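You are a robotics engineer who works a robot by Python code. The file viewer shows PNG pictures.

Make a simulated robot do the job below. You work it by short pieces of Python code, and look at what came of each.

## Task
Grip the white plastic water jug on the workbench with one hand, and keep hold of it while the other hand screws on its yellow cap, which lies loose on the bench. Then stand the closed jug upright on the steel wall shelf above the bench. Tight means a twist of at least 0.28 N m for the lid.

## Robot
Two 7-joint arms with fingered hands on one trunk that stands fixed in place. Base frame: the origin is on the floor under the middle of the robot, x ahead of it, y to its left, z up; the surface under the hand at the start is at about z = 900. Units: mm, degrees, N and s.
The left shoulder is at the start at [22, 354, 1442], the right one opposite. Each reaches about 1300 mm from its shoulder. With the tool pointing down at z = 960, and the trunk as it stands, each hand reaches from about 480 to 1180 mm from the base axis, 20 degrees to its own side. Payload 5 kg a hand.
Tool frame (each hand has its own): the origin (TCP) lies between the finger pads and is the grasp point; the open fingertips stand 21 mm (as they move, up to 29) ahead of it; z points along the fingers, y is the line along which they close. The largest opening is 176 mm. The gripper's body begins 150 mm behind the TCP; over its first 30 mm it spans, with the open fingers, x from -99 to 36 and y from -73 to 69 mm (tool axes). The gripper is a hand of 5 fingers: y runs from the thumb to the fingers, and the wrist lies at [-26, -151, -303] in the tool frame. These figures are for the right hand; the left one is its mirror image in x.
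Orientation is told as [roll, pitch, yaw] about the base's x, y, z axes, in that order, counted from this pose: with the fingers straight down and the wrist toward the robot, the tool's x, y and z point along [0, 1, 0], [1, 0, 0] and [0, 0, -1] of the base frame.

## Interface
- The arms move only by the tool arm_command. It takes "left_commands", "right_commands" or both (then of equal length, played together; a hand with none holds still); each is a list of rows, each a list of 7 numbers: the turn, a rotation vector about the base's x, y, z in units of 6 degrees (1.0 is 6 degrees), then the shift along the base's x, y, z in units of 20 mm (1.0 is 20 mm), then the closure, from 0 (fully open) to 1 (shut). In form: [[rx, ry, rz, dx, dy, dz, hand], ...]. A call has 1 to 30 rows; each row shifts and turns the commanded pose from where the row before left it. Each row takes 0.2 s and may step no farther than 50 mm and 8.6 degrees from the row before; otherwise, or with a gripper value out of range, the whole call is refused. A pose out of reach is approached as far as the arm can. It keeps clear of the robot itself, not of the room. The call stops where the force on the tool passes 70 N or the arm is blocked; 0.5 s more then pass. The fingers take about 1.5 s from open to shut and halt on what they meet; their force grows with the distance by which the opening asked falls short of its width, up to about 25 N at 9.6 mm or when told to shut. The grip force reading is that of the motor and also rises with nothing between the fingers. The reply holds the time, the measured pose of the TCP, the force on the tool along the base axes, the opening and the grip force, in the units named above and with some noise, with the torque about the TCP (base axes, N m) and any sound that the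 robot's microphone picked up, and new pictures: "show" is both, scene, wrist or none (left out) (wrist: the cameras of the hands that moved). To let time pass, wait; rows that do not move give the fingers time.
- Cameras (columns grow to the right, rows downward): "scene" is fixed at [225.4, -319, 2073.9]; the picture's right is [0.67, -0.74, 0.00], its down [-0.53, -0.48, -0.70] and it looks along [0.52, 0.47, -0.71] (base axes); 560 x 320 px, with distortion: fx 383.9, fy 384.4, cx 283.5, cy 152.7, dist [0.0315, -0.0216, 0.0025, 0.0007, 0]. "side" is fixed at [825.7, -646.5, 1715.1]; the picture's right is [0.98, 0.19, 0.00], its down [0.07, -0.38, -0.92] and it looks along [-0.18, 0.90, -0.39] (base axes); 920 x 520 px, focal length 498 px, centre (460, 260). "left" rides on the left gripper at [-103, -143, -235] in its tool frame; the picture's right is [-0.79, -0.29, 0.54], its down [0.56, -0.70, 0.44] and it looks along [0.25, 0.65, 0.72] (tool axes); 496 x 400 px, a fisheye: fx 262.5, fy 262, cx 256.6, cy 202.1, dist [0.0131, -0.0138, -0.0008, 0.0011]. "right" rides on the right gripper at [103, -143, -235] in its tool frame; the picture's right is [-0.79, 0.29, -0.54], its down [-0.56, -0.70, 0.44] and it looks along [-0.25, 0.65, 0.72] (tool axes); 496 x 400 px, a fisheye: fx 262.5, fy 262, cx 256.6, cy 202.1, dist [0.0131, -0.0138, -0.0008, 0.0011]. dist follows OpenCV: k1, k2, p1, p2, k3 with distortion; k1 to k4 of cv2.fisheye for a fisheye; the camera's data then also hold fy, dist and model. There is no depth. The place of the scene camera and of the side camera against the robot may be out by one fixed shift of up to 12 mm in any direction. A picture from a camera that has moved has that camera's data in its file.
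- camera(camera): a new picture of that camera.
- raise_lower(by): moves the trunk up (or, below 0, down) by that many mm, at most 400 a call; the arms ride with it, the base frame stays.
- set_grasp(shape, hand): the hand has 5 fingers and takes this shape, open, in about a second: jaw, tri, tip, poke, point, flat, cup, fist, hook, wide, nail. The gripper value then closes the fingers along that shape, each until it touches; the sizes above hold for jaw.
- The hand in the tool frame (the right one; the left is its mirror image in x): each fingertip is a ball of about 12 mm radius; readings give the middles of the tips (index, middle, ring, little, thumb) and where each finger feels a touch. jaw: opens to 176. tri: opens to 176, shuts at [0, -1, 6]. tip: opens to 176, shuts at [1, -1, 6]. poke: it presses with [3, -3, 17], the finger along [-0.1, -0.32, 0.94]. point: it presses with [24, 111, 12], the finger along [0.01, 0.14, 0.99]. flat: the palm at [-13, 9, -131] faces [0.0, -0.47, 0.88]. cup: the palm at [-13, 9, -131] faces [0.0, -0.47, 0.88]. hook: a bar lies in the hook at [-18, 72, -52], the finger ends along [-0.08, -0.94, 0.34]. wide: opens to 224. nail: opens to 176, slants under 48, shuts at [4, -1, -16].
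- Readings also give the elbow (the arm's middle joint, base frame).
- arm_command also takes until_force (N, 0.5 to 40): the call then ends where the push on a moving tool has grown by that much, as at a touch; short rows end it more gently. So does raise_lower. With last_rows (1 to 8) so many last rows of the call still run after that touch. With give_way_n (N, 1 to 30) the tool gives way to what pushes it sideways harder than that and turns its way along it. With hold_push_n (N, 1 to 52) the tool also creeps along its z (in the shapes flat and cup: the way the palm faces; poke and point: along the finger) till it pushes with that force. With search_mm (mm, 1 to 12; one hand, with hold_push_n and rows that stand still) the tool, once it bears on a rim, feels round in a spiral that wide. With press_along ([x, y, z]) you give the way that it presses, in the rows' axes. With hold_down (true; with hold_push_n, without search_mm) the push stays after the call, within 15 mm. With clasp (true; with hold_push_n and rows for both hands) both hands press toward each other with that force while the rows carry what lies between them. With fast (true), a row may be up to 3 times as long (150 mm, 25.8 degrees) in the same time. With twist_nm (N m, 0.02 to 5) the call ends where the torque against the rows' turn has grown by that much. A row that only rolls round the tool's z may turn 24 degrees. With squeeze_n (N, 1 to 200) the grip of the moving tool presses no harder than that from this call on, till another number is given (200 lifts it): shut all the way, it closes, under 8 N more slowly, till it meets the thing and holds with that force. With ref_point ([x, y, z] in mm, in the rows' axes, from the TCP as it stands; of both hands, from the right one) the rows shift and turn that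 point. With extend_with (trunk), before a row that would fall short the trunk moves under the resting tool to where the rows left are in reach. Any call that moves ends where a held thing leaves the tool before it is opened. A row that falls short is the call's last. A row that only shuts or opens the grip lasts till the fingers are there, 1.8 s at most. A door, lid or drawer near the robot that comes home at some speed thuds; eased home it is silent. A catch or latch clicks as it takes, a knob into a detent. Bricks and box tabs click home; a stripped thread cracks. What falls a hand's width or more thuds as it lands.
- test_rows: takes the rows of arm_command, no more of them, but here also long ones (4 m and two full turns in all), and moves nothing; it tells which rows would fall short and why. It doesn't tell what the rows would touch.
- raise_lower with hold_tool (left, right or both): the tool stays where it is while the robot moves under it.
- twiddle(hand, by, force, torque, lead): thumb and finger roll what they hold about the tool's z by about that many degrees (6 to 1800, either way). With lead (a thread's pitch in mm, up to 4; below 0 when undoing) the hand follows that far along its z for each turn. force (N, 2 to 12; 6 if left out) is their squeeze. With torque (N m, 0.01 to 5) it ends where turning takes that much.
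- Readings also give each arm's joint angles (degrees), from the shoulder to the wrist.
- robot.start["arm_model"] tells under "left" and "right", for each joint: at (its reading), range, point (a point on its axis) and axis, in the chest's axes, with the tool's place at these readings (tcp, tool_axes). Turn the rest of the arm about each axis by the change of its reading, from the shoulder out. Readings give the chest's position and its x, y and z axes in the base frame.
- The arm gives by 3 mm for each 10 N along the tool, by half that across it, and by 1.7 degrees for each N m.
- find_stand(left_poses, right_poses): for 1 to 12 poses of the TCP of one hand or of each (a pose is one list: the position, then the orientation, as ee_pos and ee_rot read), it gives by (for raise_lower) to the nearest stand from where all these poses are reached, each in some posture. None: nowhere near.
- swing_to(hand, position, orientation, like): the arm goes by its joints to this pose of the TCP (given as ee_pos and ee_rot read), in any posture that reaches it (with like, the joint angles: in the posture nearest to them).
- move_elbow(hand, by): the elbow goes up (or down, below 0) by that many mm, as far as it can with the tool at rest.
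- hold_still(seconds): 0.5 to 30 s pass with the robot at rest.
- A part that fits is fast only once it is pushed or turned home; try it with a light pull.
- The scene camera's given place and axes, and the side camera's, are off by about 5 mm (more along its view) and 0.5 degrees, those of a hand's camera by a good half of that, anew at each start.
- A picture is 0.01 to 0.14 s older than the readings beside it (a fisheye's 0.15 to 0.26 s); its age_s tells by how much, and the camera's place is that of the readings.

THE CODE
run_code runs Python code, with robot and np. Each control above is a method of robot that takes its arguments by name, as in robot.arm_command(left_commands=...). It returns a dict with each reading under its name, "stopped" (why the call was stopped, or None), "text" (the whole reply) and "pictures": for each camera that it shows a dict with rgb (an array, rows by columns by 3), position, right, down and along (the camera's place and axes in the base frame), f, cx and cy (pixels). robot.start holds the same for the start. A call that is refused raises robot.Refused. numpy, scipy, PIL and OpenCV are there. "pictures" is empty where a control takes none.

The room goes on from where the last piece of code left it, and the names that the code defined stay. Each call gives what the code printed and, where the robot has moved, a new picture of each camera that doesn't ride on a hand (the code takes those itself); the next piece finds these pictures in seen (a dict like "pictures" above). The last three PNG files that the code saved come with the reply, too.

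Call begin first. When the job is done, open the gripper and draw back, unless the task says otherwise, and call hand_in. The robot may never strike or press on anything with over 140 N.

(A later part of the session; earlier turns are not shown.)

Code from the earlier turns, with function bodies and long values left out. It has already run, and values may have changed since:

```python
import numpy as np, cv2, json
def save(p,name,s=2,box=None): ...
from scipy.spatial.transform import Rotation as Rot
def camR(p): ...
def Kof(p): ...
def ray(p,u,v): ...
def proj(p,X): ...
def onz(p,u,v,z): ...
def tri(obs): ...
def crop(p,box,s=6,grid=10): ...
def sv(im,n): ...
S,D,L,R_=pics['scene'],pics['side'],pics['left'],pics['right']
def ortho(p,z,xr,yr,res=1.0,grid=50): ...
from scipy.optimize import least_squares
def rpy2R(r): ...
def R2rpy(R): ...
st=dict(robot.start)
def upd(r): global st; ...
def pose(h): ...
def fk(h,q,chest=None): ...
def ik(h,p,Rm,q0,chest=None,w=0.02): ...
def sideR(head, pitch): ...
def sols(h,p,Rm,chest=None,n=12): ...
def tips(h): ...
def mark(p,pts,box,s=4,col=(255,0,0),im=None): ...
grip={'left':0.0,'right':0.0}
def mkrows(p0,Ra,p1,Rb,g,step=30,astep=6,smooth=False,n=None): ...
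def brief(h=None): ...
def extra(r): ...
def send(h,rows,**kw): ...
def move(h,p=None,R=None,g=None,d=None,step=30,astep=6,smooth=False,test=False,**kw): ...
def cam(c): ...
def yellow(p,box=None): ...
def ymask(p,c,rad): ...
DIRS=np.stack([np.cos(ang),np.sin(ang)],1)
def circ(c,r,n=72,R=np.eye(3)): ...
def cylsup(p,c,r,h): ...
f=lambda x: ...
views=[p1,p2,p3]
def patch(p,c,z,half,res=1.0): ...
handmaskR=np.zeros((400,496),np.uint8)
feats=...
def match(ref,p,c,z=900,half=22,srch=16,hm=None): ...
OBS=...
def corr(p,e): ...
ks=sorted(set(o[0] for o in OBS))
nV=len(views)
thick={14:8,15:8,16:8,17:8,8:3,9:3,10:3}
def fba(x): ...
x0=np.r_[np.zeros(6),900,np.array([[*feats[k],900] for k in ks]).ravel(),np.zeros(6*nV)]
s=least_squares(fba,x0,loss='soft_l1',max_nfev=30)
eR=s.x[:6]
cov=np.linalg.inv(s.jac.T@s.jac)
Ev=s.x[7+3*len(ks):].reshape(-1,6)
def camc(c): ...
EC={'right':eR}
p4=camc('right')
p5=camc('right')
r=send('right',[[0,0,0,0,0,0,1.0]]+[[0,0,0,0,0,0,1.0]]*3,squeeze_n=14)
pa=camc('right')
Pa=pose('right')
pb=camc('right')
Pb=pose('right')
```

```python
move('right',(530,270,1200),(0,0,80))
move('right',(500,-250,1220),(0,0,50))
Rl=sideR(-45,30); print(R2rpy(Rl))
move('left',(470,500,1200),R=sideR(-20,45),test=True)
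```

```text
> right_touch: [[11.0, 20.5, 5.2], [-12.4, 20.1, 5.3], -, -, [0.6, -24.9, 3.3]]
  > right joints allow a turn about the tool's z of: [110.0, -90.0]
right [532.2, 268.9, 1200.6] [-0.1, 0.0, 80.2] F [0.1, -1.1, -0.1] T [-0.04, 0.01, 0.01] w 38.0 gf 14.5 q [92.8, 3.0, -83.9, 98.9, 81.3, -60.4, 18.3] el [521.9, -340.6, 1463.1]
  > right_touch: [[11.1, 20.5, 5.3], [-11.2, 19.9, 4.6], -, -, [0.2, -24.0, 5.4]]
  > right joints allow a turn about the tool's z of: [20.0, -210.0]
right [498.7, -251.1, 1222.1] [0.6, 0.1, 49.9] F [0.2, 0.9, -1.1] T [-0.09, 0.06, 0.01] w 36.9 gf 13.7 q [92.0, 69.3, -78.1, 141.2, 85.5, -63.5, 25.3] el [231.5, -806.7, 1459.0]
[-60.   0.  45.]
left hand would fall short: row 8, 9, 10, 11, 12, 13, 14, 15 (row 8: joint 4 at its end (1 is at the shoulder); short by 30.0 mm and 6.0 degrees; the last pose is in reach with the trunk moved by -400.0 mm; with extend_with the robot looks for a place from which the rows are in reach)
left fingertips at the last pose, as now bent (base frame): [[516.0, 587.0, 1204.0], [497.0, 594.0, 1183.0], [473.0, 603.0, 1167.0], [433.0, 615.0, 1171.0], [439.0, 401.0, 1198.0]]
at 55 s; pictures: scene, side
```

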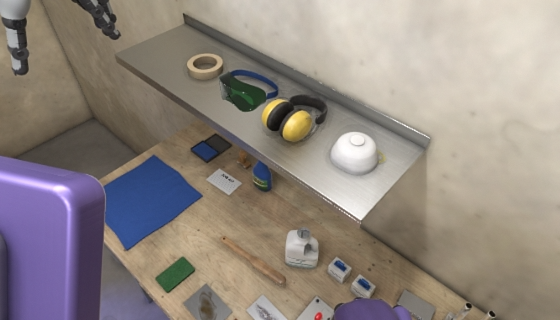

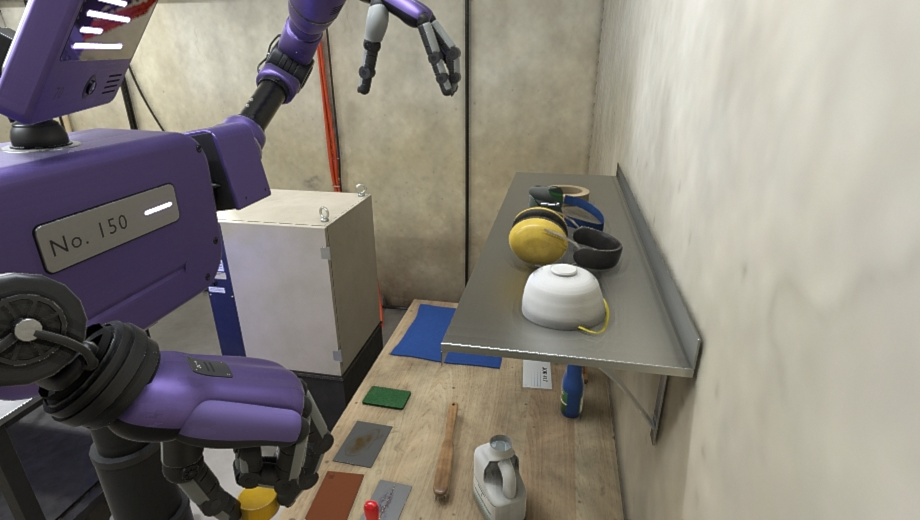

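```python
def testpath(h,wps,n=None):
    p0,Ra=pose(h); rows=[]; n=n or 30//len(wps)
    for p,Rb in wps:
        Rb=np.array(Rb,float); Rb=rpy2R(Rb) if Rb.shape==(3,) else Rb
        rows+=mkrows(p0,Ra,p,Rb,grip[h],n=n); p0=np.array(p,float); Ra=Rb
    print(robot.test_rows(**{h+'_commands':[[float(x) for x in w] for w in rows]})['text'])
testpath('left',[((510,650,1500),sideR(-40,60)),((510,560,1200),sideR(-58,30)),((600,330,1100),sideR(-58,25)),((760,75,985),sideR(-58,25))])
def big(p,box,s=7): return crop(p,box,s,20)
sv(np.hstack([big(views[3],(310,300,440,400),5),big(views[6],(295,300,425,400),5)]),'a.png')
```

```text
every row is in reach
left fingertips at the last pose, as now bent (base frame): [[851.0, 117.0, 993.0], [845.0, 127.0, 965.0], [836.0, 143.0, 942.0], [812.0, 176.0, 931.0], [677.0, 16.0, 984.0]]
at 55 s; pictures: scene, side, a.png
```

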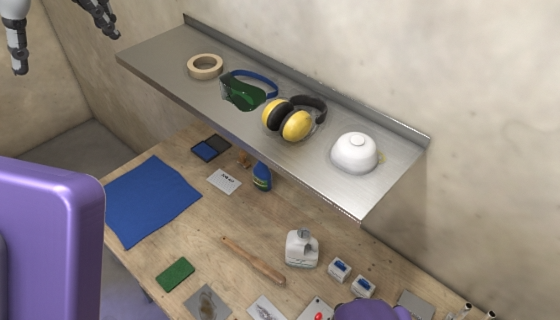

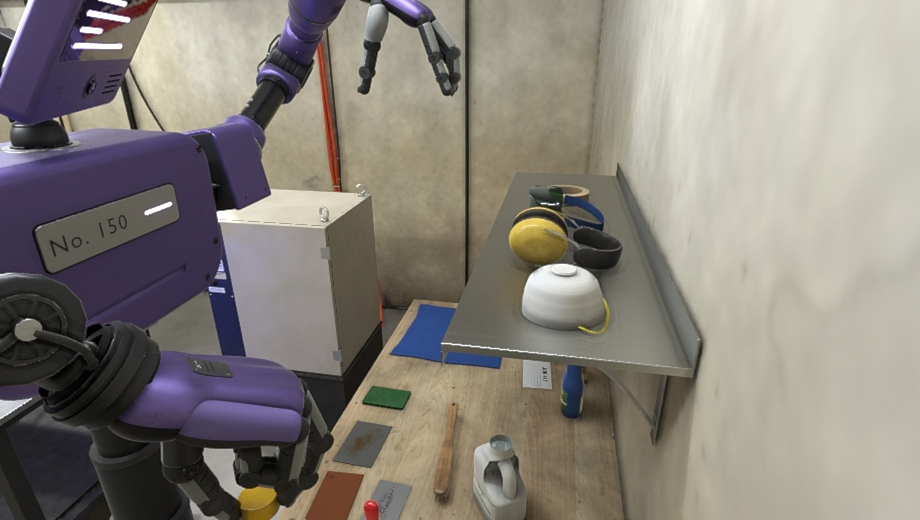

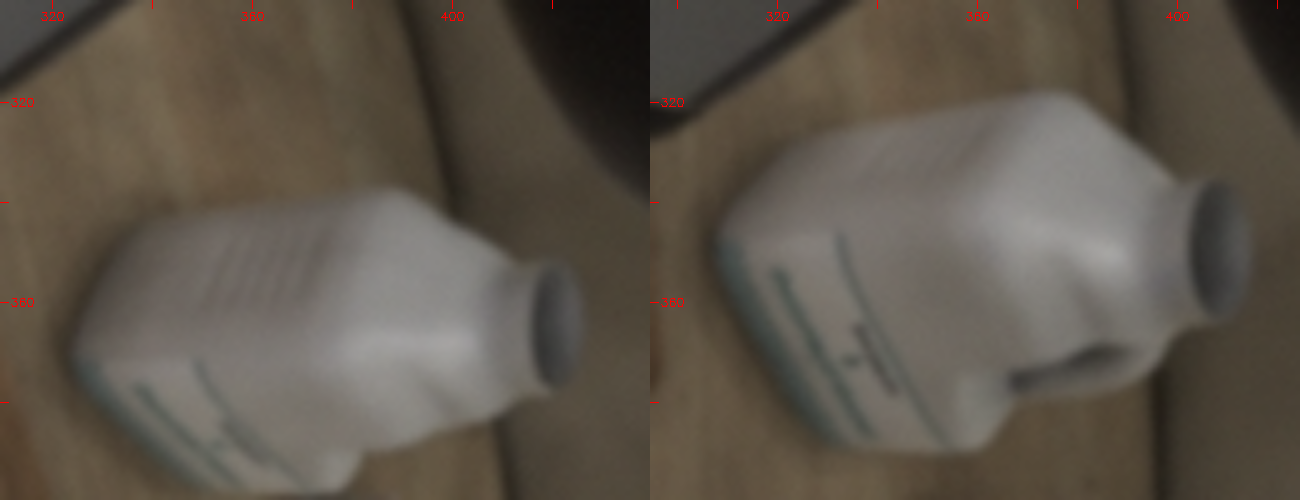

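```python
lv=[]
move('left',(510,650,1500),R=sideR(-40,60))
move('left',(510,560,1200),R=sideR(-58,30)); upd(robot.hold_still(seconds=0.5)); lv.append(cam('left'))
move('left',(560,330,1100),R=sideR(-58,25)); upd(robot.hold_still(seconds=0.5)); lv.append(cam('left'))
save(lv[0],'a.png',2); save(lv[1],'b.png',2)
```

```text
> right_touch: [[10.7, 19.6, 5.2], [-11.0, 20.0, 5.5], -, -, [0.2, -24.7, 5.6]]
  > left joints allow a turn about the tool's z of: [160.0, -130.0]
left [512.0, 647.7, 1501.1] [-29.8, 0.2, 50.2] F [0.1, 0.2, 0.7] T [0.0, 0.04, 0.0] w 175.6 gf 0.0 q [22.4, 77.7, 37.3, 128.5, 78.4, -113.3, 83.9] el [80.6, 847.8, 1381.7]
  > right_touch: [[10.8, 20.0, 4.8], [-10.0, 20.8, 5.3], -, -, [0.1, -23.7, 3.5]]
  > left joints allow a turn about the tool's z of: [220.0, -130.0]
left [508.4, 559.6, 1200.1] [-60.5, -0.4, 31.8] F [-0.5, 0.1, 0.5] T [-0.03, 0.0, 0.09] w 175.6 gf 0.0 q [-13.2, 20.0, 55.6, 136.6, 75.8, -81.1, 43.9] el [-62.8, 556.5, 996.0]
  > right_touch: [[9.8, 20.1, 5.1], [-9.2, 20.8, 4.6], -, -, [0.0, -25.0, 4.2]]
  > left joints allow a turn about the tool's z of: [30.0, 0.0]
left [559.0, 329.3, 1098.5] [-64.9, 0.0, 32.3] F [-0.7, 0.0, -0.4] T [-0.02, -0.01, -0.01] w 175.8 gf 0.1 q [-24.2, 13.4, 18.3, 144.1, 43.6, -53.2, 55.5] el [-149.3, 480.4, 990.9]
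at 64 s; pictures: scene, side, a.png, b.png
```

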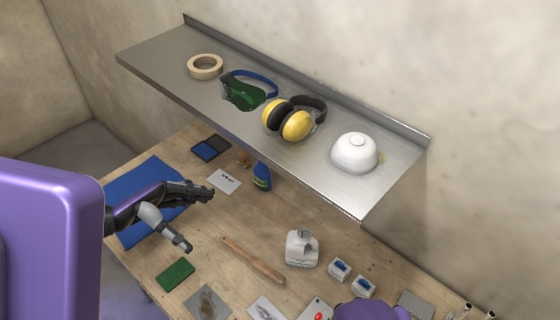

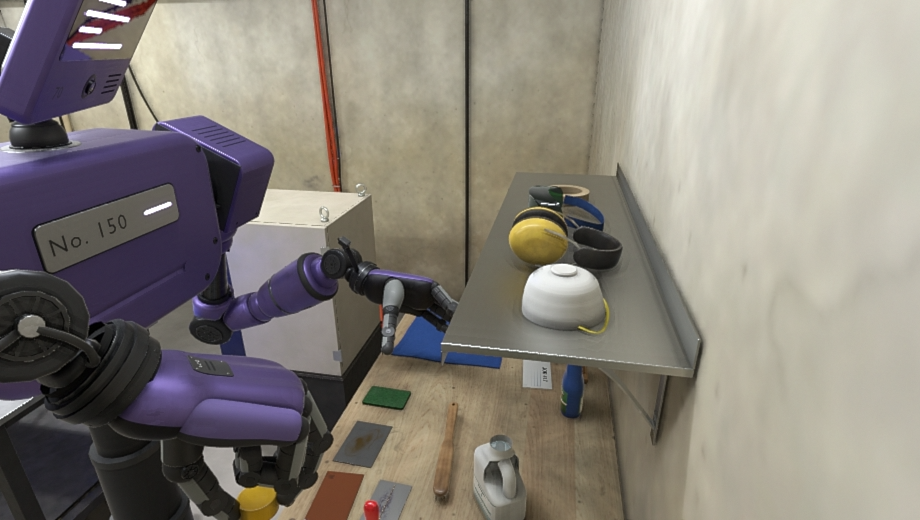

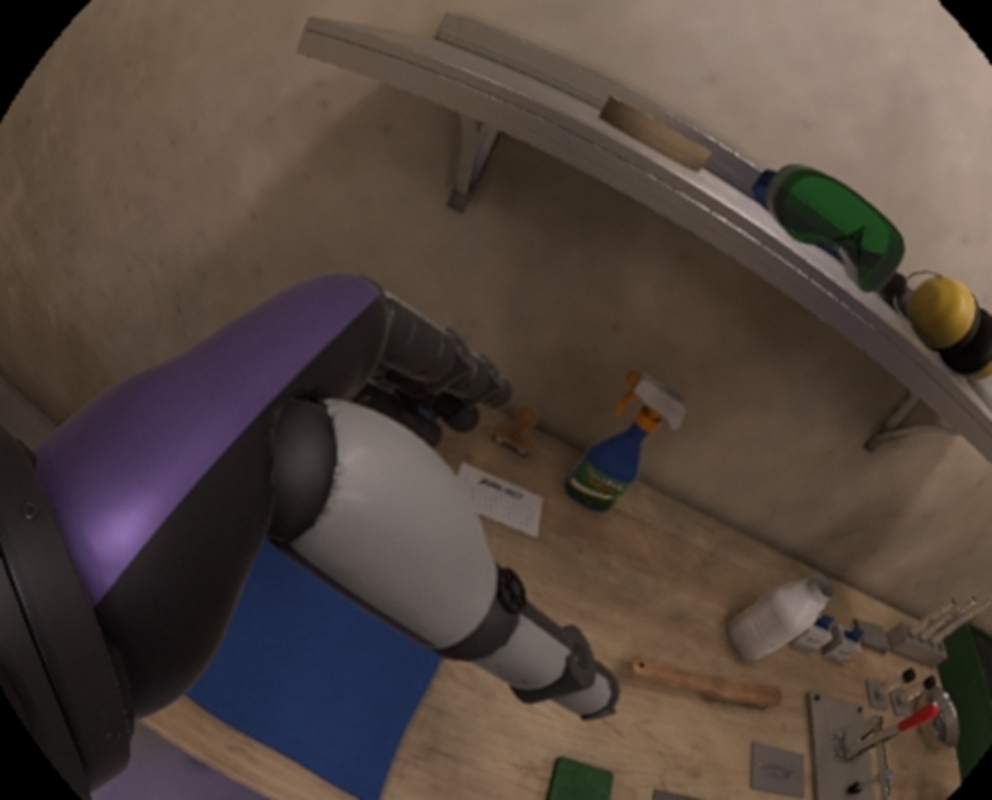

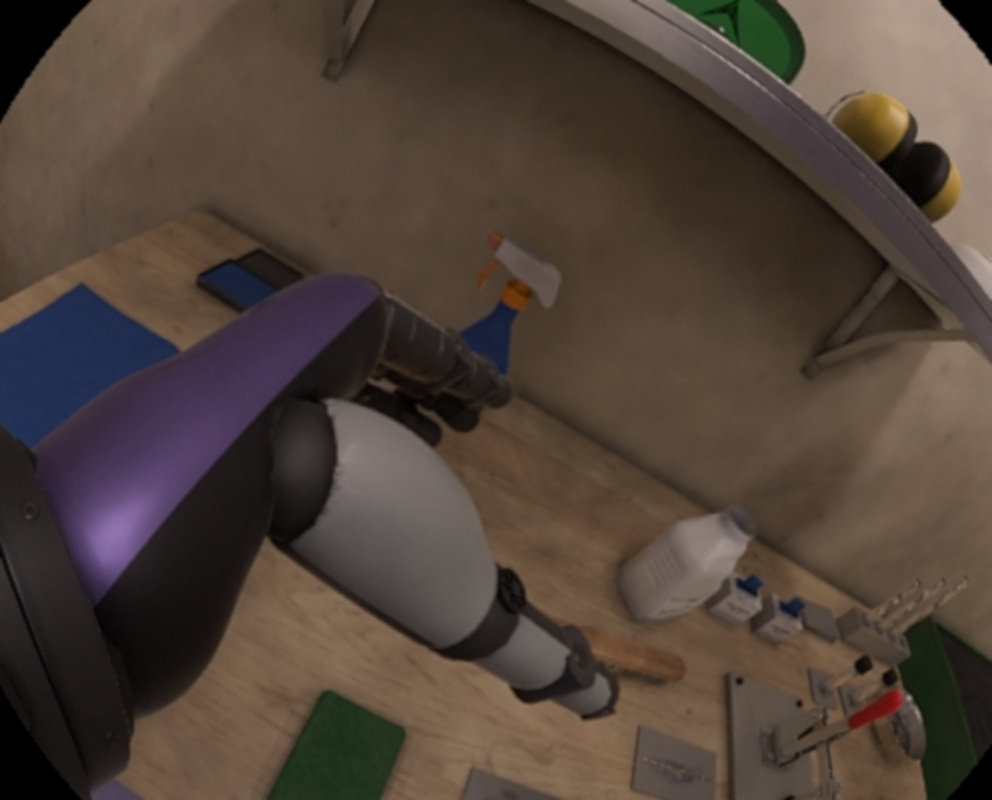

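```python
for P,h,pt in[((660,240,1050),-58,25),((640,130,1080),-45,50),((720,260,1050),-80,30),((680,205,1040),-58,25)]:
    move('left',P,R=sideR(h,pt)); upd(robot.hold_still(seconds=0.5)); lv.append(cam('left'))
sv(np.vstack([np.hstack([np.asarray(v['rgb']) for v in lv[2:4]]),np.hstack([np.asarray(v['rgb']) for v in lv[4:6]])]),'a.png')
```

```text
> right_touch: [[9.6, 20.1, 5.2], [-10.4, 21.5, 5.5], -, -, [-0.7, -23.9, 3.9]]
  > left joints allow a turn about the tool's z of: [320.0, -70.0]
left [662.3, 241.1, 1049.4] [-64.9, -0.2, 31.7] F [-0.7, -0.3, 1.3] T [0.04, -0.02, 0.06] w 175.8 gf 0.0 q [-12.1, 11.7, 0.9, 132.8, 25.8, -49.3, 62.5] el [-49.9, 455.7, 965.3]
  > right_touch: [[10.6, 20.9, 5.1], [-10.2, 21.2, 5.8], -, -, [0.0, -24.2, 5.3]]
  > left joints allow a turn about the tool's z of: [360.0, -30.0]
left [639.5, 126.1, 1078.8] [-40.0, 0.4, 44.9] F [0.2, -1.0, -0.9] T [0.04, -0.03, 0.05] w 175.9 gf 0.0 q [9.8, 6.0, -32.8, 138.1, -21.2, -98.4, 83.0] el [132.8, 385.0, 958.8]
  > right_touch: [[10.6, 19.3, 5.5], [-10.4, 19.9, 4.5], -, -, [-0.4, -23.6, 3.6]]
  > left joints allow a turn about the tool's z of: [190.0, -130.0]
left [720.5, 261.5, 1051.1] [-60.3, -0.2, 9.4] F [0.2, 1.9, -0.3] T [-0.08, 0.0, 0.21] w 175.9 gf 0.1 q [5.5, 40.0, -9.3, 115.8, 63.4, -43.7, 49.4] el [92.9, 671.2, 1064.8]
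  > right_touch: [[9.7, 19.6, 5.5], [-11.0, 20.0, 5.4], -, -, [0.4, -24.2, 4.9]]
  > left joints allow a turn about the tool's z of: [320.0, -70.0]
left [681.2, 206.0, 1038.1] [-65.2, 0.1, 31.7] F [0.0, -0.3, 0.4] T [0.02, 0.03, 0.03] w 175.9 gf 0.0 q [-9.4, 14.5, -6.0, 130.3, 18.5, -46.8, 70.9] el [-26.6, 475.1, 964.3]
at 73 s; pictures: scene, side, a.png
```

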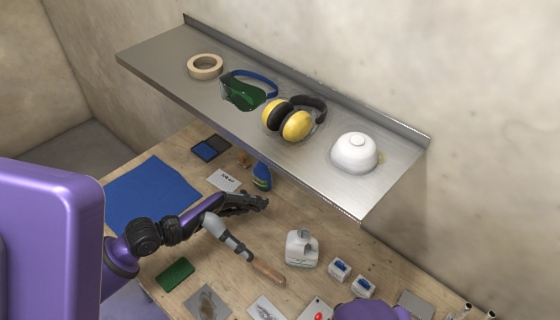

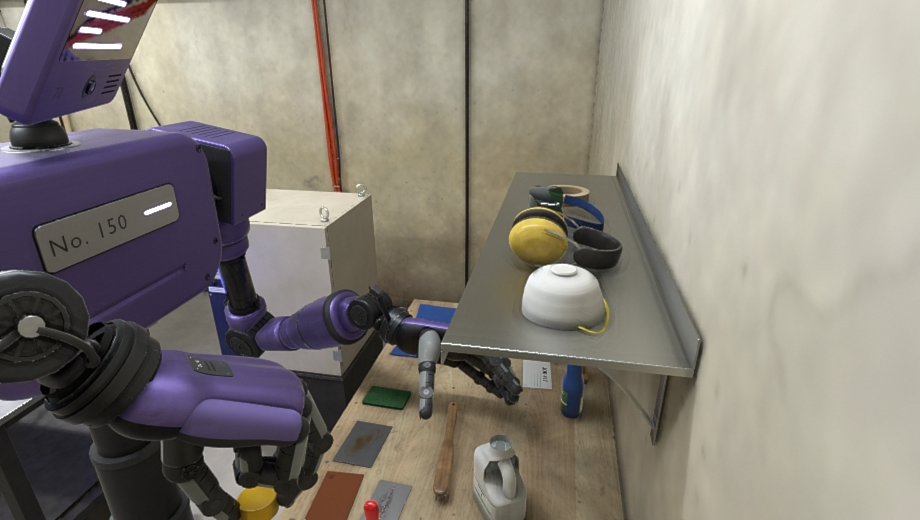

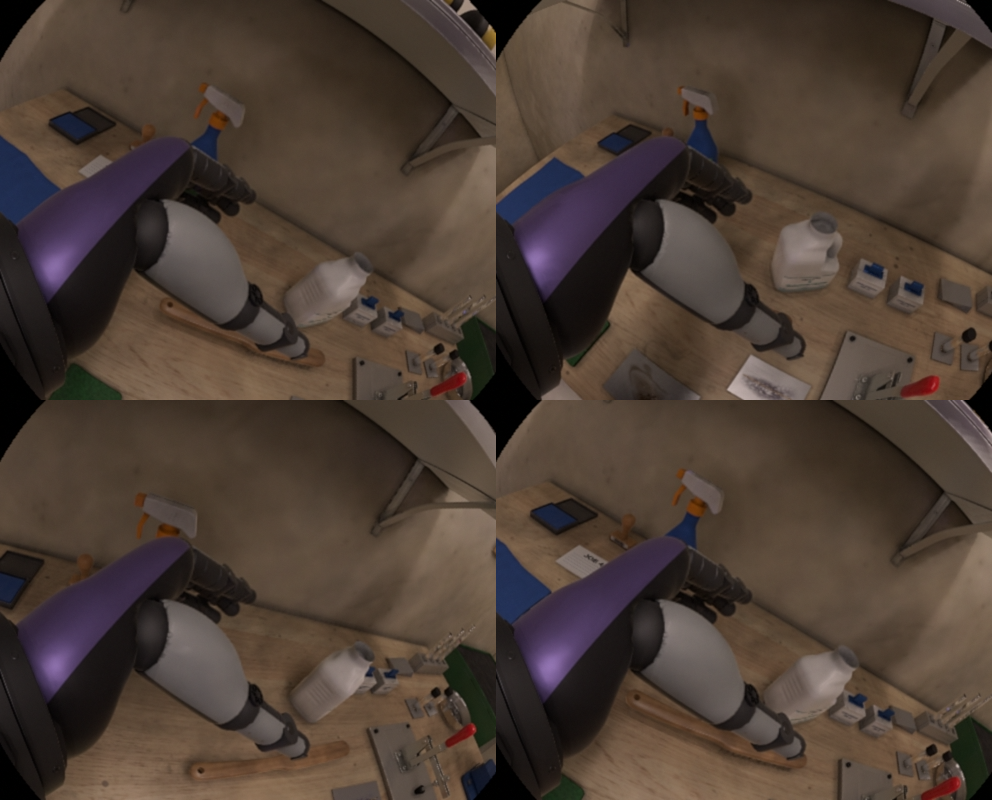

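```python
handmaskL=np.zeros((400,496),np.uint8)
cv2.fillPoly(handmaskL,[np.array([[0,210],[60,175],[160,130],[200,138],[262,190],[245,225],[258,280],[315,335],[310,365],[255,356],[220,338],[135,280],[110,345],[60,400],[0,400]])],1)
ALL=[('right',v) for v in views]+[('left',v) for v in lv+[L]]+[('scene',S),('side',D)]
def match2(ref,hr,p,hp_,c,z=901,half=22,srch=16):
    HM={'left':handmaskL,'right':handmaskR}
    a,uva=patch(ref,c,z,half); b,uv=patch(p,c,z,half+srch)
    for u,pp,hh in((uva,ref,hr),(uv[srch-6:-srch+6,srch-6:-srch+6],p,hp_)):
        H,W=np.asarray(pp['rgb']).shape[:2]
        if u[...,0].min()<2 or u[...,1].min()<2 or u[...,0].max()>W-3 or u[...,1].max()>H-3: return None
        if hh in HM and HM[hh][u[...,1].astype(int),u[...,0].astype(int)].any(): return None
    def hp(x):
        x=np.log(x+15); return cv2.GaussianBlur(x,(0,0),1.5)-cv2.GaussianBlur(x,(0,0),8)
    r=cv2.matchTemplate(hp(b),hp(a),cv2.TM_CCOEFF_NORMED); i,j=np.unravel_index(r.argmax(),r.shape)
    if r.max()<0.72 or min(i,j)==0 or max(i,j)==2*srch: return None
    di=(r[i-1,j]-r[i+1,j])/(2*(r[i-1,j]-2*r[i,j]+r[i+1,j])); dj=(r[i,j-1]-r[i,j+1])/(2*(r[i,j-1]-2*r[i,j]+r[i,j+1]))
    return proj(p,[c[0]+i+di-srch,c[1]+j+dj-srch,z])[0]
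feats2=feats+[(578,-8),(505,-8),(842,598),(895,-110),(875,-110),(945,-147),(930,-35)]
OB=[]
for k,c in enumerate(feats2):
    best=[]
    for hr,ref in ALL:
        o=[(vi,match2(ref,hr,v,hh,c)) for vi,(hh,v) in enumerate(ALL)]; o=[(a,b) for a,b in o if b is not None]
        if len(o)>len(best): best=o
    if len(best)>=3: OB+=[(k,a,b) for a,b in best]
ks=sorted(set(o[0] for o in OB)); nV=len(ALL); print(len(OB),np.bincount([o[1] for o in OB]))
names=['right','left','scene','side']; K_=np.array([ks.index(o[0]) for o in OB]); V_=np.array([o[1] for o in OB]); UV=np.array([o[2] for o in OB])
def fba2(x):
    e=x[:24].reshape(4,6); P=x[24:24+3*len(ks)].reshape(-1,3); E=x[24+3*len(ks):].reshape(-1,6)
    r=np.zeros((len(OB),2))
    for i,(hh,v) in enumerate(ALL):
        m=V_==i
        if m.any(): r[m]=(proj(corr(v,e[names.index(hh)]+E[i]),P[K_[m]])-UV[m])/0.35
    pri=e/np.array([[3]*3+[.35]*3]*2+[[8]*3+[.5]*3]*2)
    return np.r_[r.ravel(),pri.ravel(),[(P[i,2]-901-thick.get(k,0.5))/(3 if k in thick else 1) for i,k in enumerate(ks)],(E[:,:3]/0.5).ravel(),(E[:,3:]/0.15).ravel()]
x0=np.r_[np.zeros(24),np.array([[*feats2[k],901] for k in ks]).ravel(),np.zeros(6*nV)]
s=least_squares(fba2,x0,loss='soft_l1',max_nfev=25)
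print(s.x[:24].reshape(4,6),np.median(abs(s.fun[:2*len(OB)]))*.35)
EC={n:s.x[6*i:6*i+6] for i,n in enumerate(names)}; EV=s.x[24+3*len(ks):].reshape(-1,6)
CV=[corr(v,EC[hh]+EV[i]) for i,(hh,v) in enumerate(ALL)]
def jcrop(p,c=(760,75,975),half=105,out=480,pts=None,gain=1.0):
    uv=proj(p,c)[0]; r=int(half*p['f']/np.linalg.norm(np.array(c)-p['position']))
    box=[int(uv[0]-r),int(uv[1]-r),int(uv[0]+r),int(uv[1]+r)]; s=out/(2*r)
    M=np.array([[s,0,(.5-box[0])*s-.5],[0,s,(.5-box[1])*s-.5]])
    im=cv2.warpAffine(np.asarray(p['rgb']),M,(out,out),flags=cv2.INTER_CUBIC); im=np.clip(im*float(gain),0,255).astype(np.uint8)
    st_=20 if r>35 else 10
    for u in range((box[0]//st_+1)*st_,box[2],st_):
        x=int((u-box[0]+.5)*s); cv2.line(im,(x,0),(x,8),(255,0,0),1); cv2.putText(im,str(u),(x-12,20),0,.4,(255,0,0),1)
    for v in range((box[1]//st_+1)*st_,box[3],st_):
        y=int((v-box[1]+.5)*s); cv2.line(im,(0,y),(8,y),(255,0,0),1); cv2.putText(im,str(v),(10,y+4),0,.4,(255,0,0),1)
    if pts is not None:
        for u,v in proj(p,pts): cv2.circle(im,(int(round((u-box[0]+.5)*s-.5)),int(round((v-box[1]+.5)*s-.5))),1,(0,255,0),-1)
    return im
def grid(ims,n): return np.vstack([np.hstack(ims[i:i+n]) for i in range(0,len(ims),n)])
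def jugpts(c,hd,Lx=55,Wy=37,zs=(0,60,100),zn=155,rn=21,z0=901,rc=14):
    a=np.radians(hd); Rz=np.array([[np.cos(a),-np.sin(a),0],[np.sin(a),np.cos(a),0],[0,0,1]]); o=[]
    for sx,sy,a0 in((1,1,0),(-1,1,90),(-1,-1,180),(1,-1,270)):
        for t in np.radians(a0+np.linspace(0,90,4)): o.append([sx*(Lx-rc)+rc*np.cos(t),sy*(Wy-rc)+rc*np.sin(t)])
    for t in np.linspace(-1,1,9): o+=[[t*(Lx-rc),Wy],[t*(Lx-rc),-Wy]]
    for t in np.linspace(-1,1,5): o+=[[Lx,t*(Wy-rc)],[-Lx,t*(Wy-rc)]]
    o=np.array(o); P=[np.c_[o,np.full(len(o),z)] for z in zs]+[circ((0,0,zn),rn,20)]
    return np.vstack(P)@Rz.T+[c[0],c[1],z0]
JV=[6,11,12,13,15,16]
sv(grid([jcrop(CV[i],pts=jugpts((760,75),-58),gain=1.5 if i<15 else 1) for i in JV],3),'a.png')
```

```text
181 [22 13 11  9 13 17 15 10  4  5  1  4  2  4 22 17 12]
[[ 0.74  2.62  3.18  0.03 -0.28 -0.2 ]
 [-0.04 -5.32 -3.65  0.17  0.11 -0.31]
 [-1.83 -3.3  -4.07 -0.02 -0.3  -0.06]
 [ 1.36  0.82  2.21 -0.4   0.17 -0.17]] 0.11377131760802685
at 73 s; pictures: a.png
```

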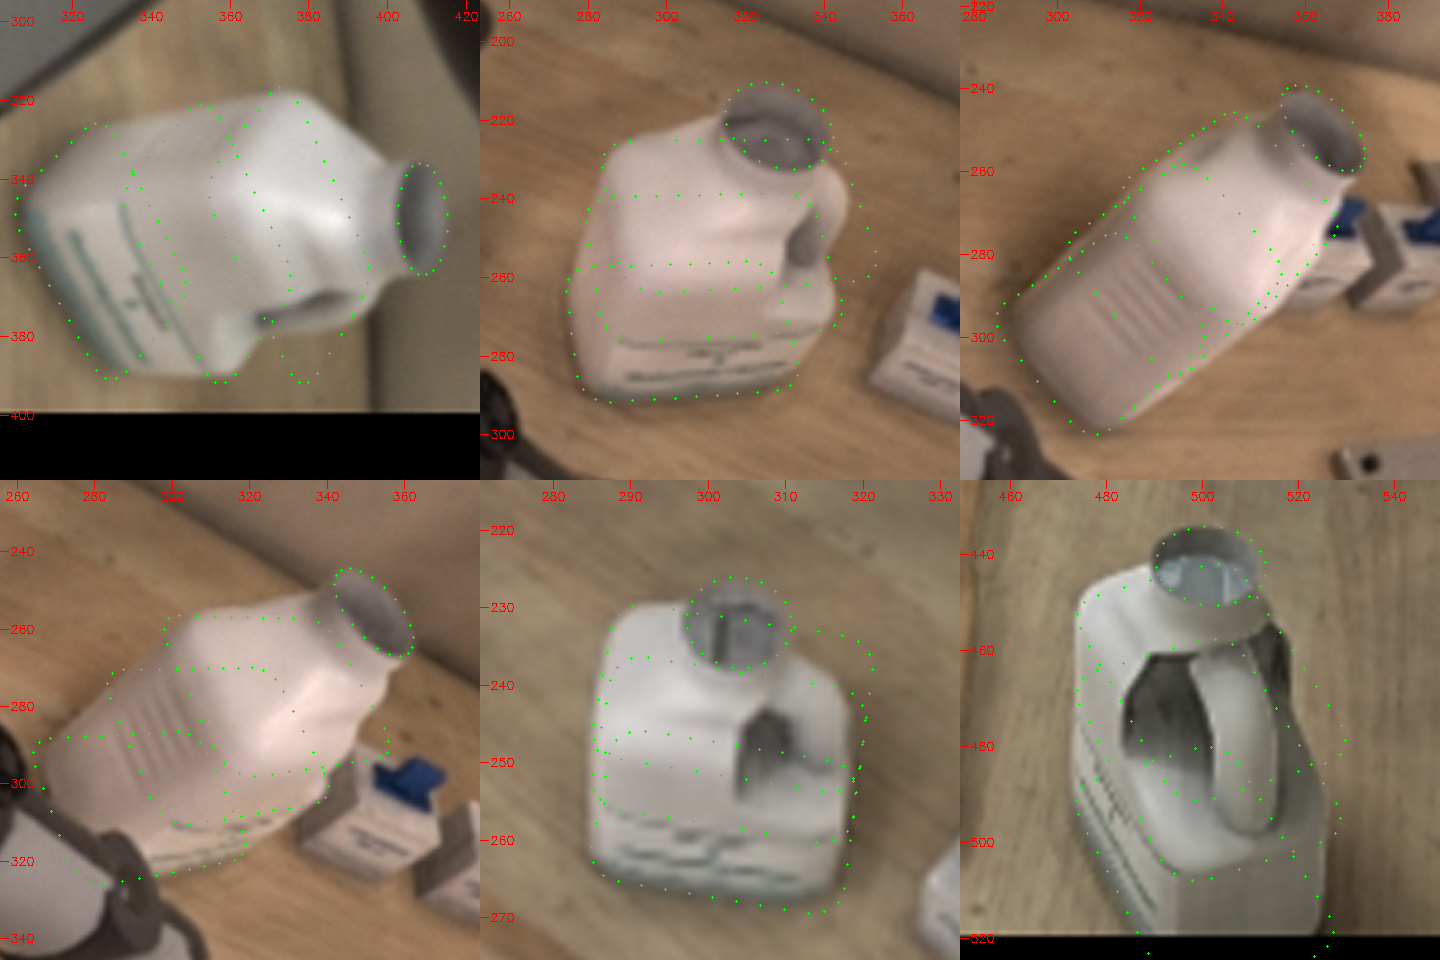

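```python
def face(p,c,hd,w,us=(-80,80),zs=(-10,175),res=.4,z0=901,gain=1.4):
    a=np.radians(hd); eu=np.array([np.cos(a),np.sin(a),0]); ev=np.array([-np.sin(a),np.cos(a),0])
    U,Z=np.meshgrid(np.arange(us[0],us[1],res),np.arange(zs[1],zs[0],-res))
    P=np.array([c[0],c[1],z0])+U.reshape(-1,1)*eu+w*ev+Z.reshape(-1,1)*[0,0,1]
    uv=proj(p,P).reshape(U.shape+(2,)).astype(np.float32)
    im=np.clip(cv2.remap(np.asarray(p['rgb']),uv[...,0],uv[...,1],cv2.INTER_CUBIC)*float(gain),0,255).astype(np.uint8)
    for u in range(-60,61,20):
        for z in range(0,161,20):
            cv2.circle(im,(int((u-us[0])/res),int((zs[1]-z)/res)),1,(255,0,0),-1)
    for z in range(0,161,20): cv2.putText(im,str(z),(2,int((zs[1]-z)/res)+4),0,.4,(255,0,0),1)
    for u in range(-60,61,20): cv2.putText(im,str(u),(int((u-us[0])/res)-10,12),0,.4,(255,0,0),1)
    return im
sv(np.hstack([face(CV[i],(759.5,76),-58,-36,gain=g) for i,g in((6,1.5),(11,1.5),(15,1),(3,1.5))]),'a.png')
print('neck',tri([(CV[6],408.5,349.7),(CV[11],327.7,222.5),(CV[12],363.5,250.5),(CV[13],351.8,256),(CV[15],303.3,232.4),(CV[16],500.3,442.3),(CV[3],419.5,364.5)]))
sv(grid([jcrop(CV[i],pts=jugpts((759.5,76),-58,52,36,zs=(3,60),zn=153,rn=20),gain=1.5 if i<15 else 1) for i in JV],3),'b.png')
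```

```text
neck (array([ 757.9,   76.1, 1054.8]), [1.0, 0.4, 0.9, 1.0, 0.4, 1.0, 0.9])
at 73 s; pictures: a.png, b.png
```

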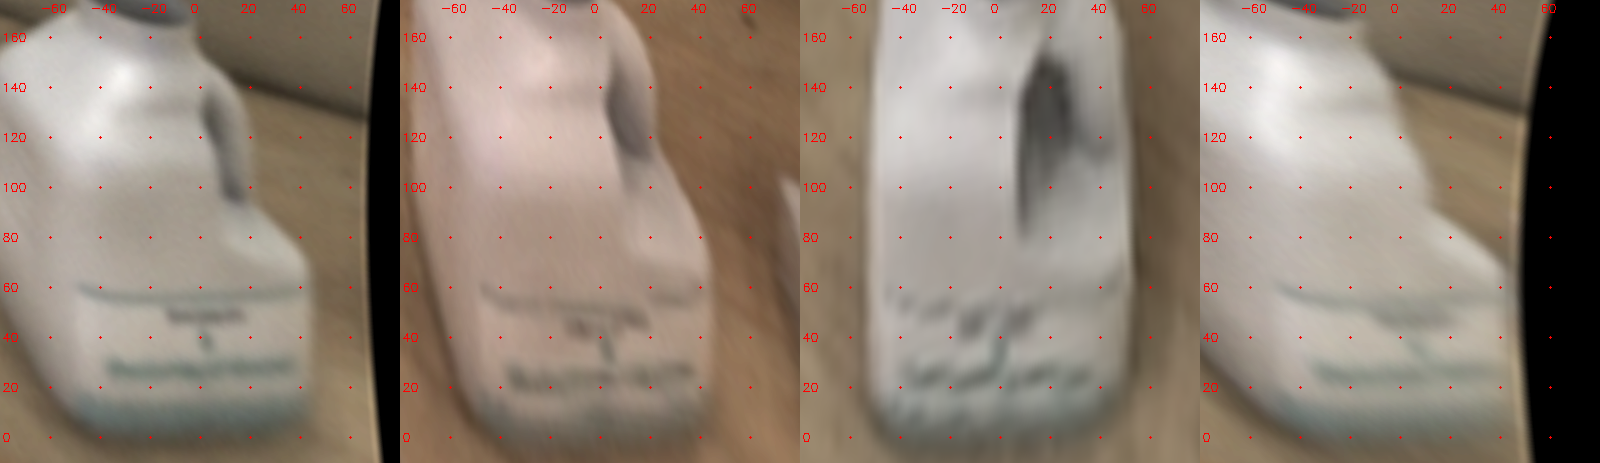

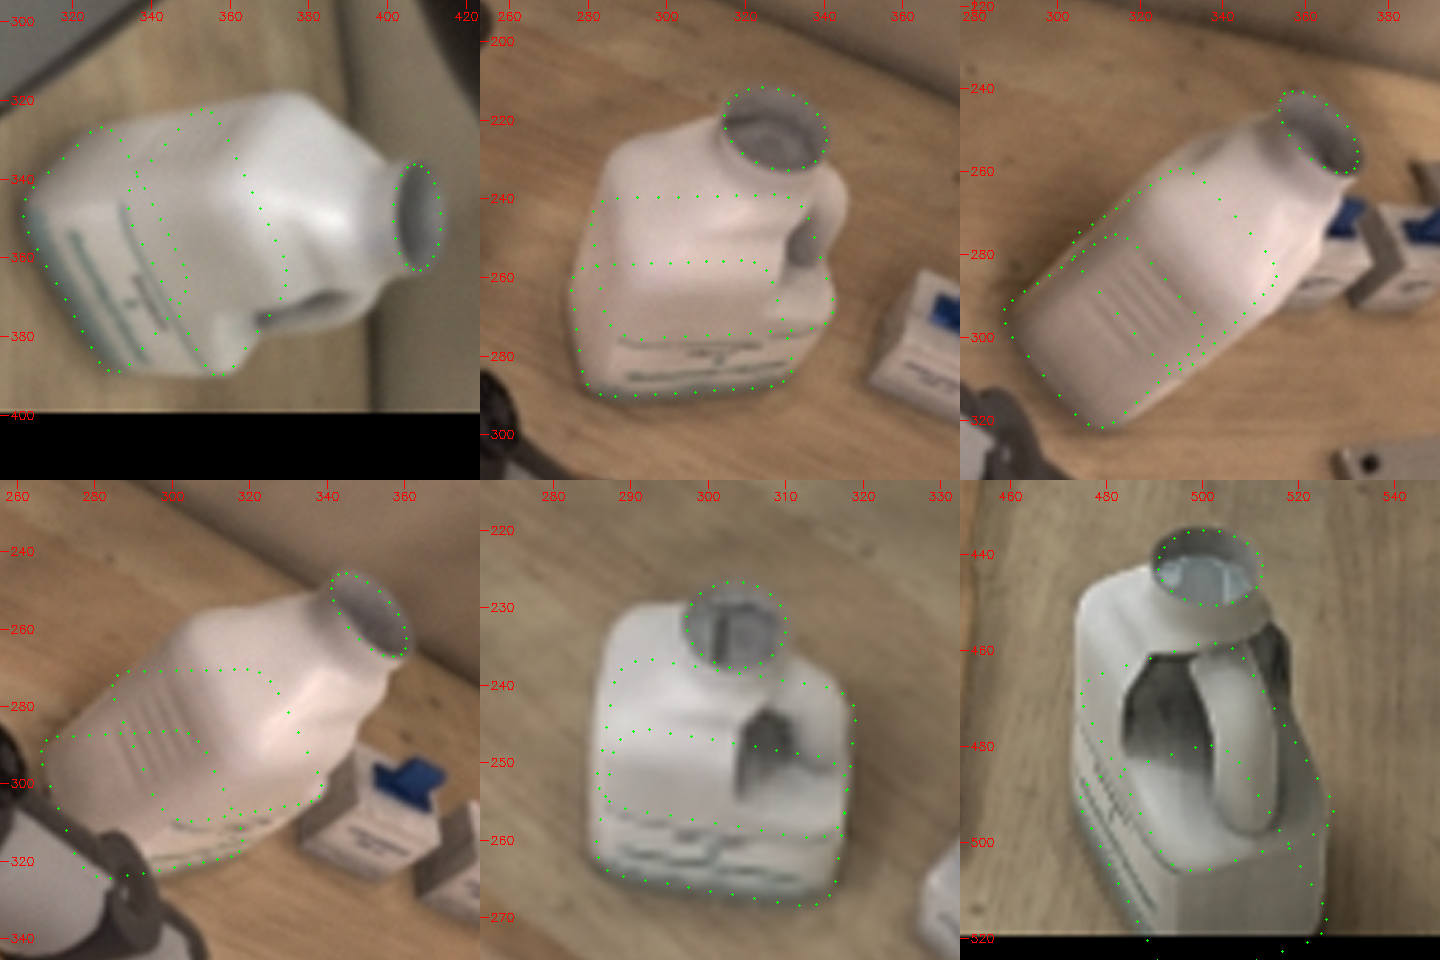

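```python
def extra(r):
    known=('time','left_','right_','trunk travel','chest','left joints','right joints')
    for l in r['text'].split('\n'):
        if not l.startswith(known): print('  >',l)
def touch(h): return [l for l in st['text'].split('\n') if l.startswith(h+'_touch')]
def camc(c): return corr(cam(c),EC[c])
r=upd(robot.set_grasp(shape='tri',hand='left')); extra(r)
r=upd(robot.move_elbow(hand='left',by=120)); extra(r); brief('left')
HD=-58.5; PT=28; Rg=sideR(HD,PT)
eu=np.array([np.cos(np.radians(HD)),np.sin(np.radians(HD)),0])
J0=np.array([758.5,76,901.])
Pg=J0+eu*(-8)+[0,0,67]-Rg[:,2]*6
print(Pg)
grip['left']=0.3
move('left',Pg-Rg[:,2]*110,R=Rg)
move('left',Pg-Rg[:,2]*70,R=Rg,step=15); upd(robot.hold_still(seconds=0.5)); print(st['left_fingertips'])
pl=camc('left'); save(pl,'a.png',2)
sv(np.hstack([jcrop(camc('side'),c=(720,140,980),half=200,out=700),jcrop(camc('scene'),c=(720,140,980),half=200,out=700)]),'b.png')
```

```text
left [679.0, 205.8, 1037.6] [-65.3, 0.1, 32.1] F [-0.3, -0.9, 0.0] T [0.0, -0.01, 0.01] w 174.1 gf 0.1 q [1.6, 44.5, -29.8, 130.2, -4.6, -42.3, 119.9] el [59.8, 689.8, 1080.6]
[751.55  87.34 970.82]
left [702.8, 169.9, 1022.7] [-61.9, -0.3, 31.4] F [-0.6, -1.0, 0.2] T [0.03, -0.01, 0.03] w 122.9 gf 0.0 q [7.9, 40.5, -35.0, 127.6, -3.7, -47.7, 115.9] el [103.1, 662.9, 1063.2]
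left [719.3, 139.8, 1004.5] [-61.9, 0.3, 31.3] F [-0.9, 0.5, -0.4] T [0.02, 0.02, 0.03] w 123.0 gf 0.1 q [9.6, 35.9, -36.9, 123.7, -5.1, -47.5, 114.4] el [116.9, 627.4, 1042.8]
[[-14.8, 74.1, 6.5], [15.9, 72.4, 6.7], [42.8, -12.1, -97.2], [63.1, -14.0, -107.8], [-0.6, -75.0, 5.2]]
at 79 s; pictures: scene, side, a.png, b.png
```

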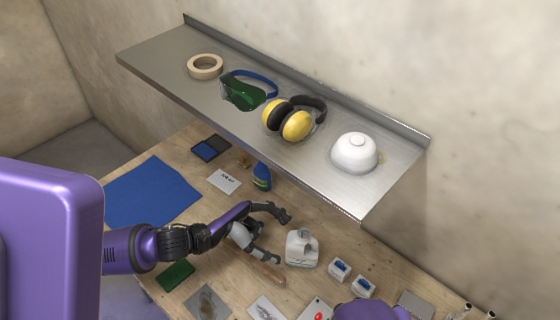

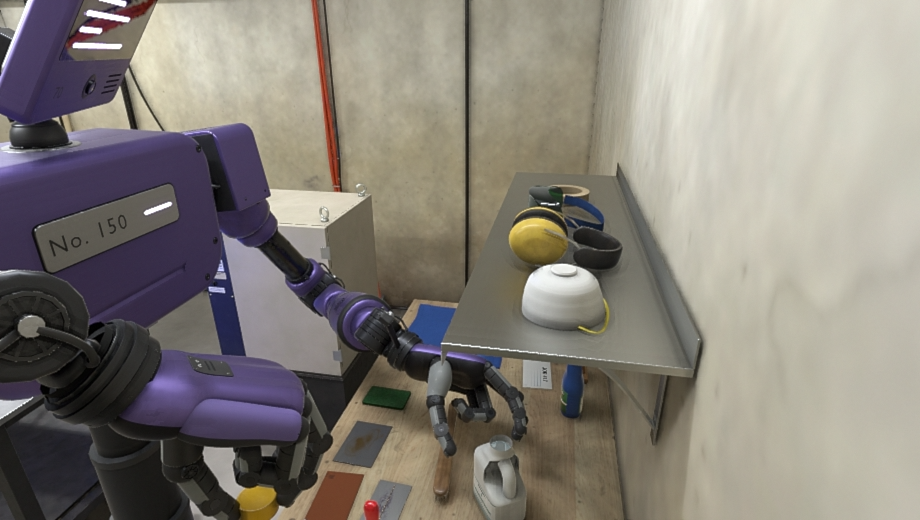

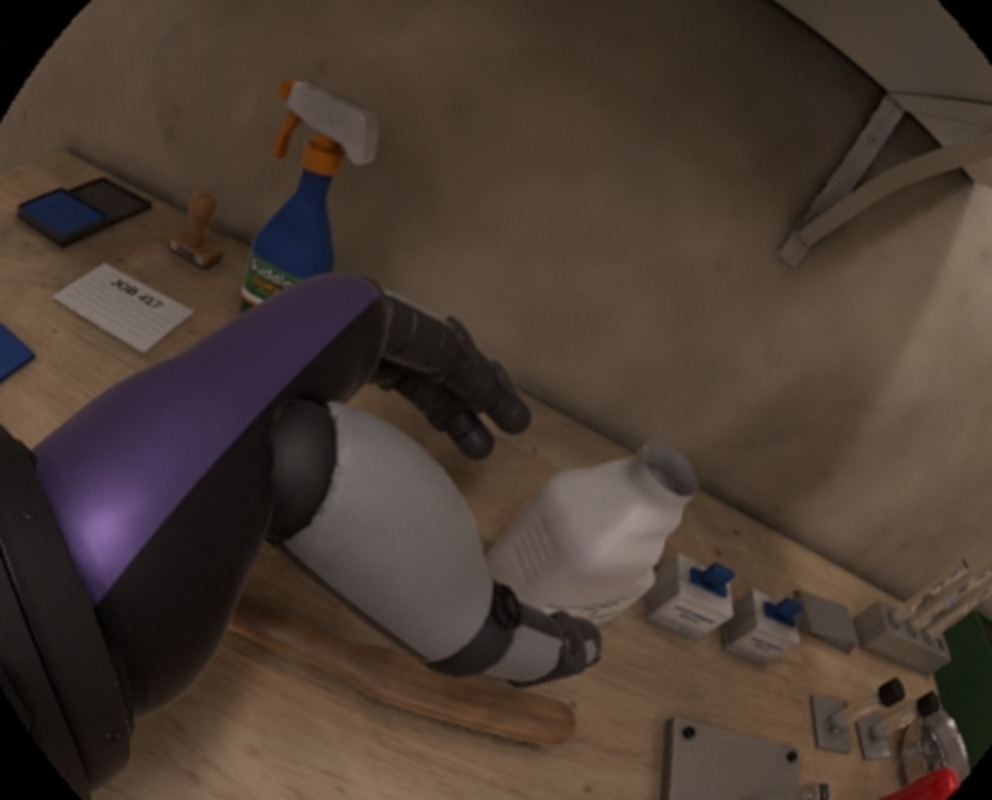

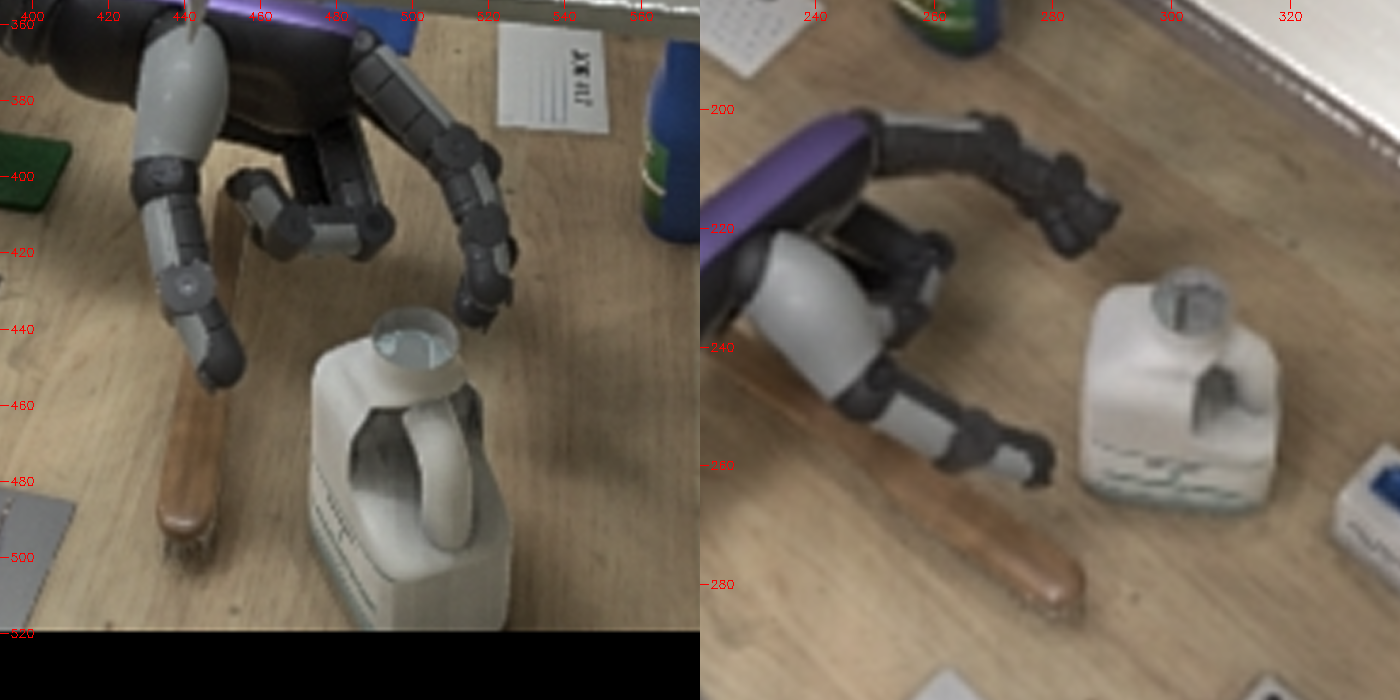

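```python
move('left',Pg,R=Rg,step=6,until_force=4); print(touch('left'))
upd(robot.hold_still(seconds=0.5)); print(Pg,pose('left')[0])
pl=camc('left')
JP=jugpts(J0,HD,52,34.5,zs=(3,60),zn=154,rn=20)
sv(np.hstack([jcrop(pl,c=(750,90,990),half=120,out=600,pts=np.vstack([JP,tips('left')]),gain=1.5),jcrop(camc('side'),c=(750,90,990),half=140,out=600,pts=tips('left')),jcrop(camc('scene'),c=(750,90,990),half=140,out=600,pts=tips('left'))]),'b.png')
```

```text
left [752.4, 87.2, 970.9] [-61.8, -0.1, 31.7] F [0.0, -0.8, -0.9] T [-0.02, 0.06, 0.04] w 123.0 gf 0.0 q [12.5, 28.3, -40.3, 116.0, -10.1, -46.6, 114.1] el [142.9, 567.1, 1012.2]
[]
[751.55  87.34 970.82] [752.3  87.2 970.9]
at 84 s; pictures: scene, side, b.png
```

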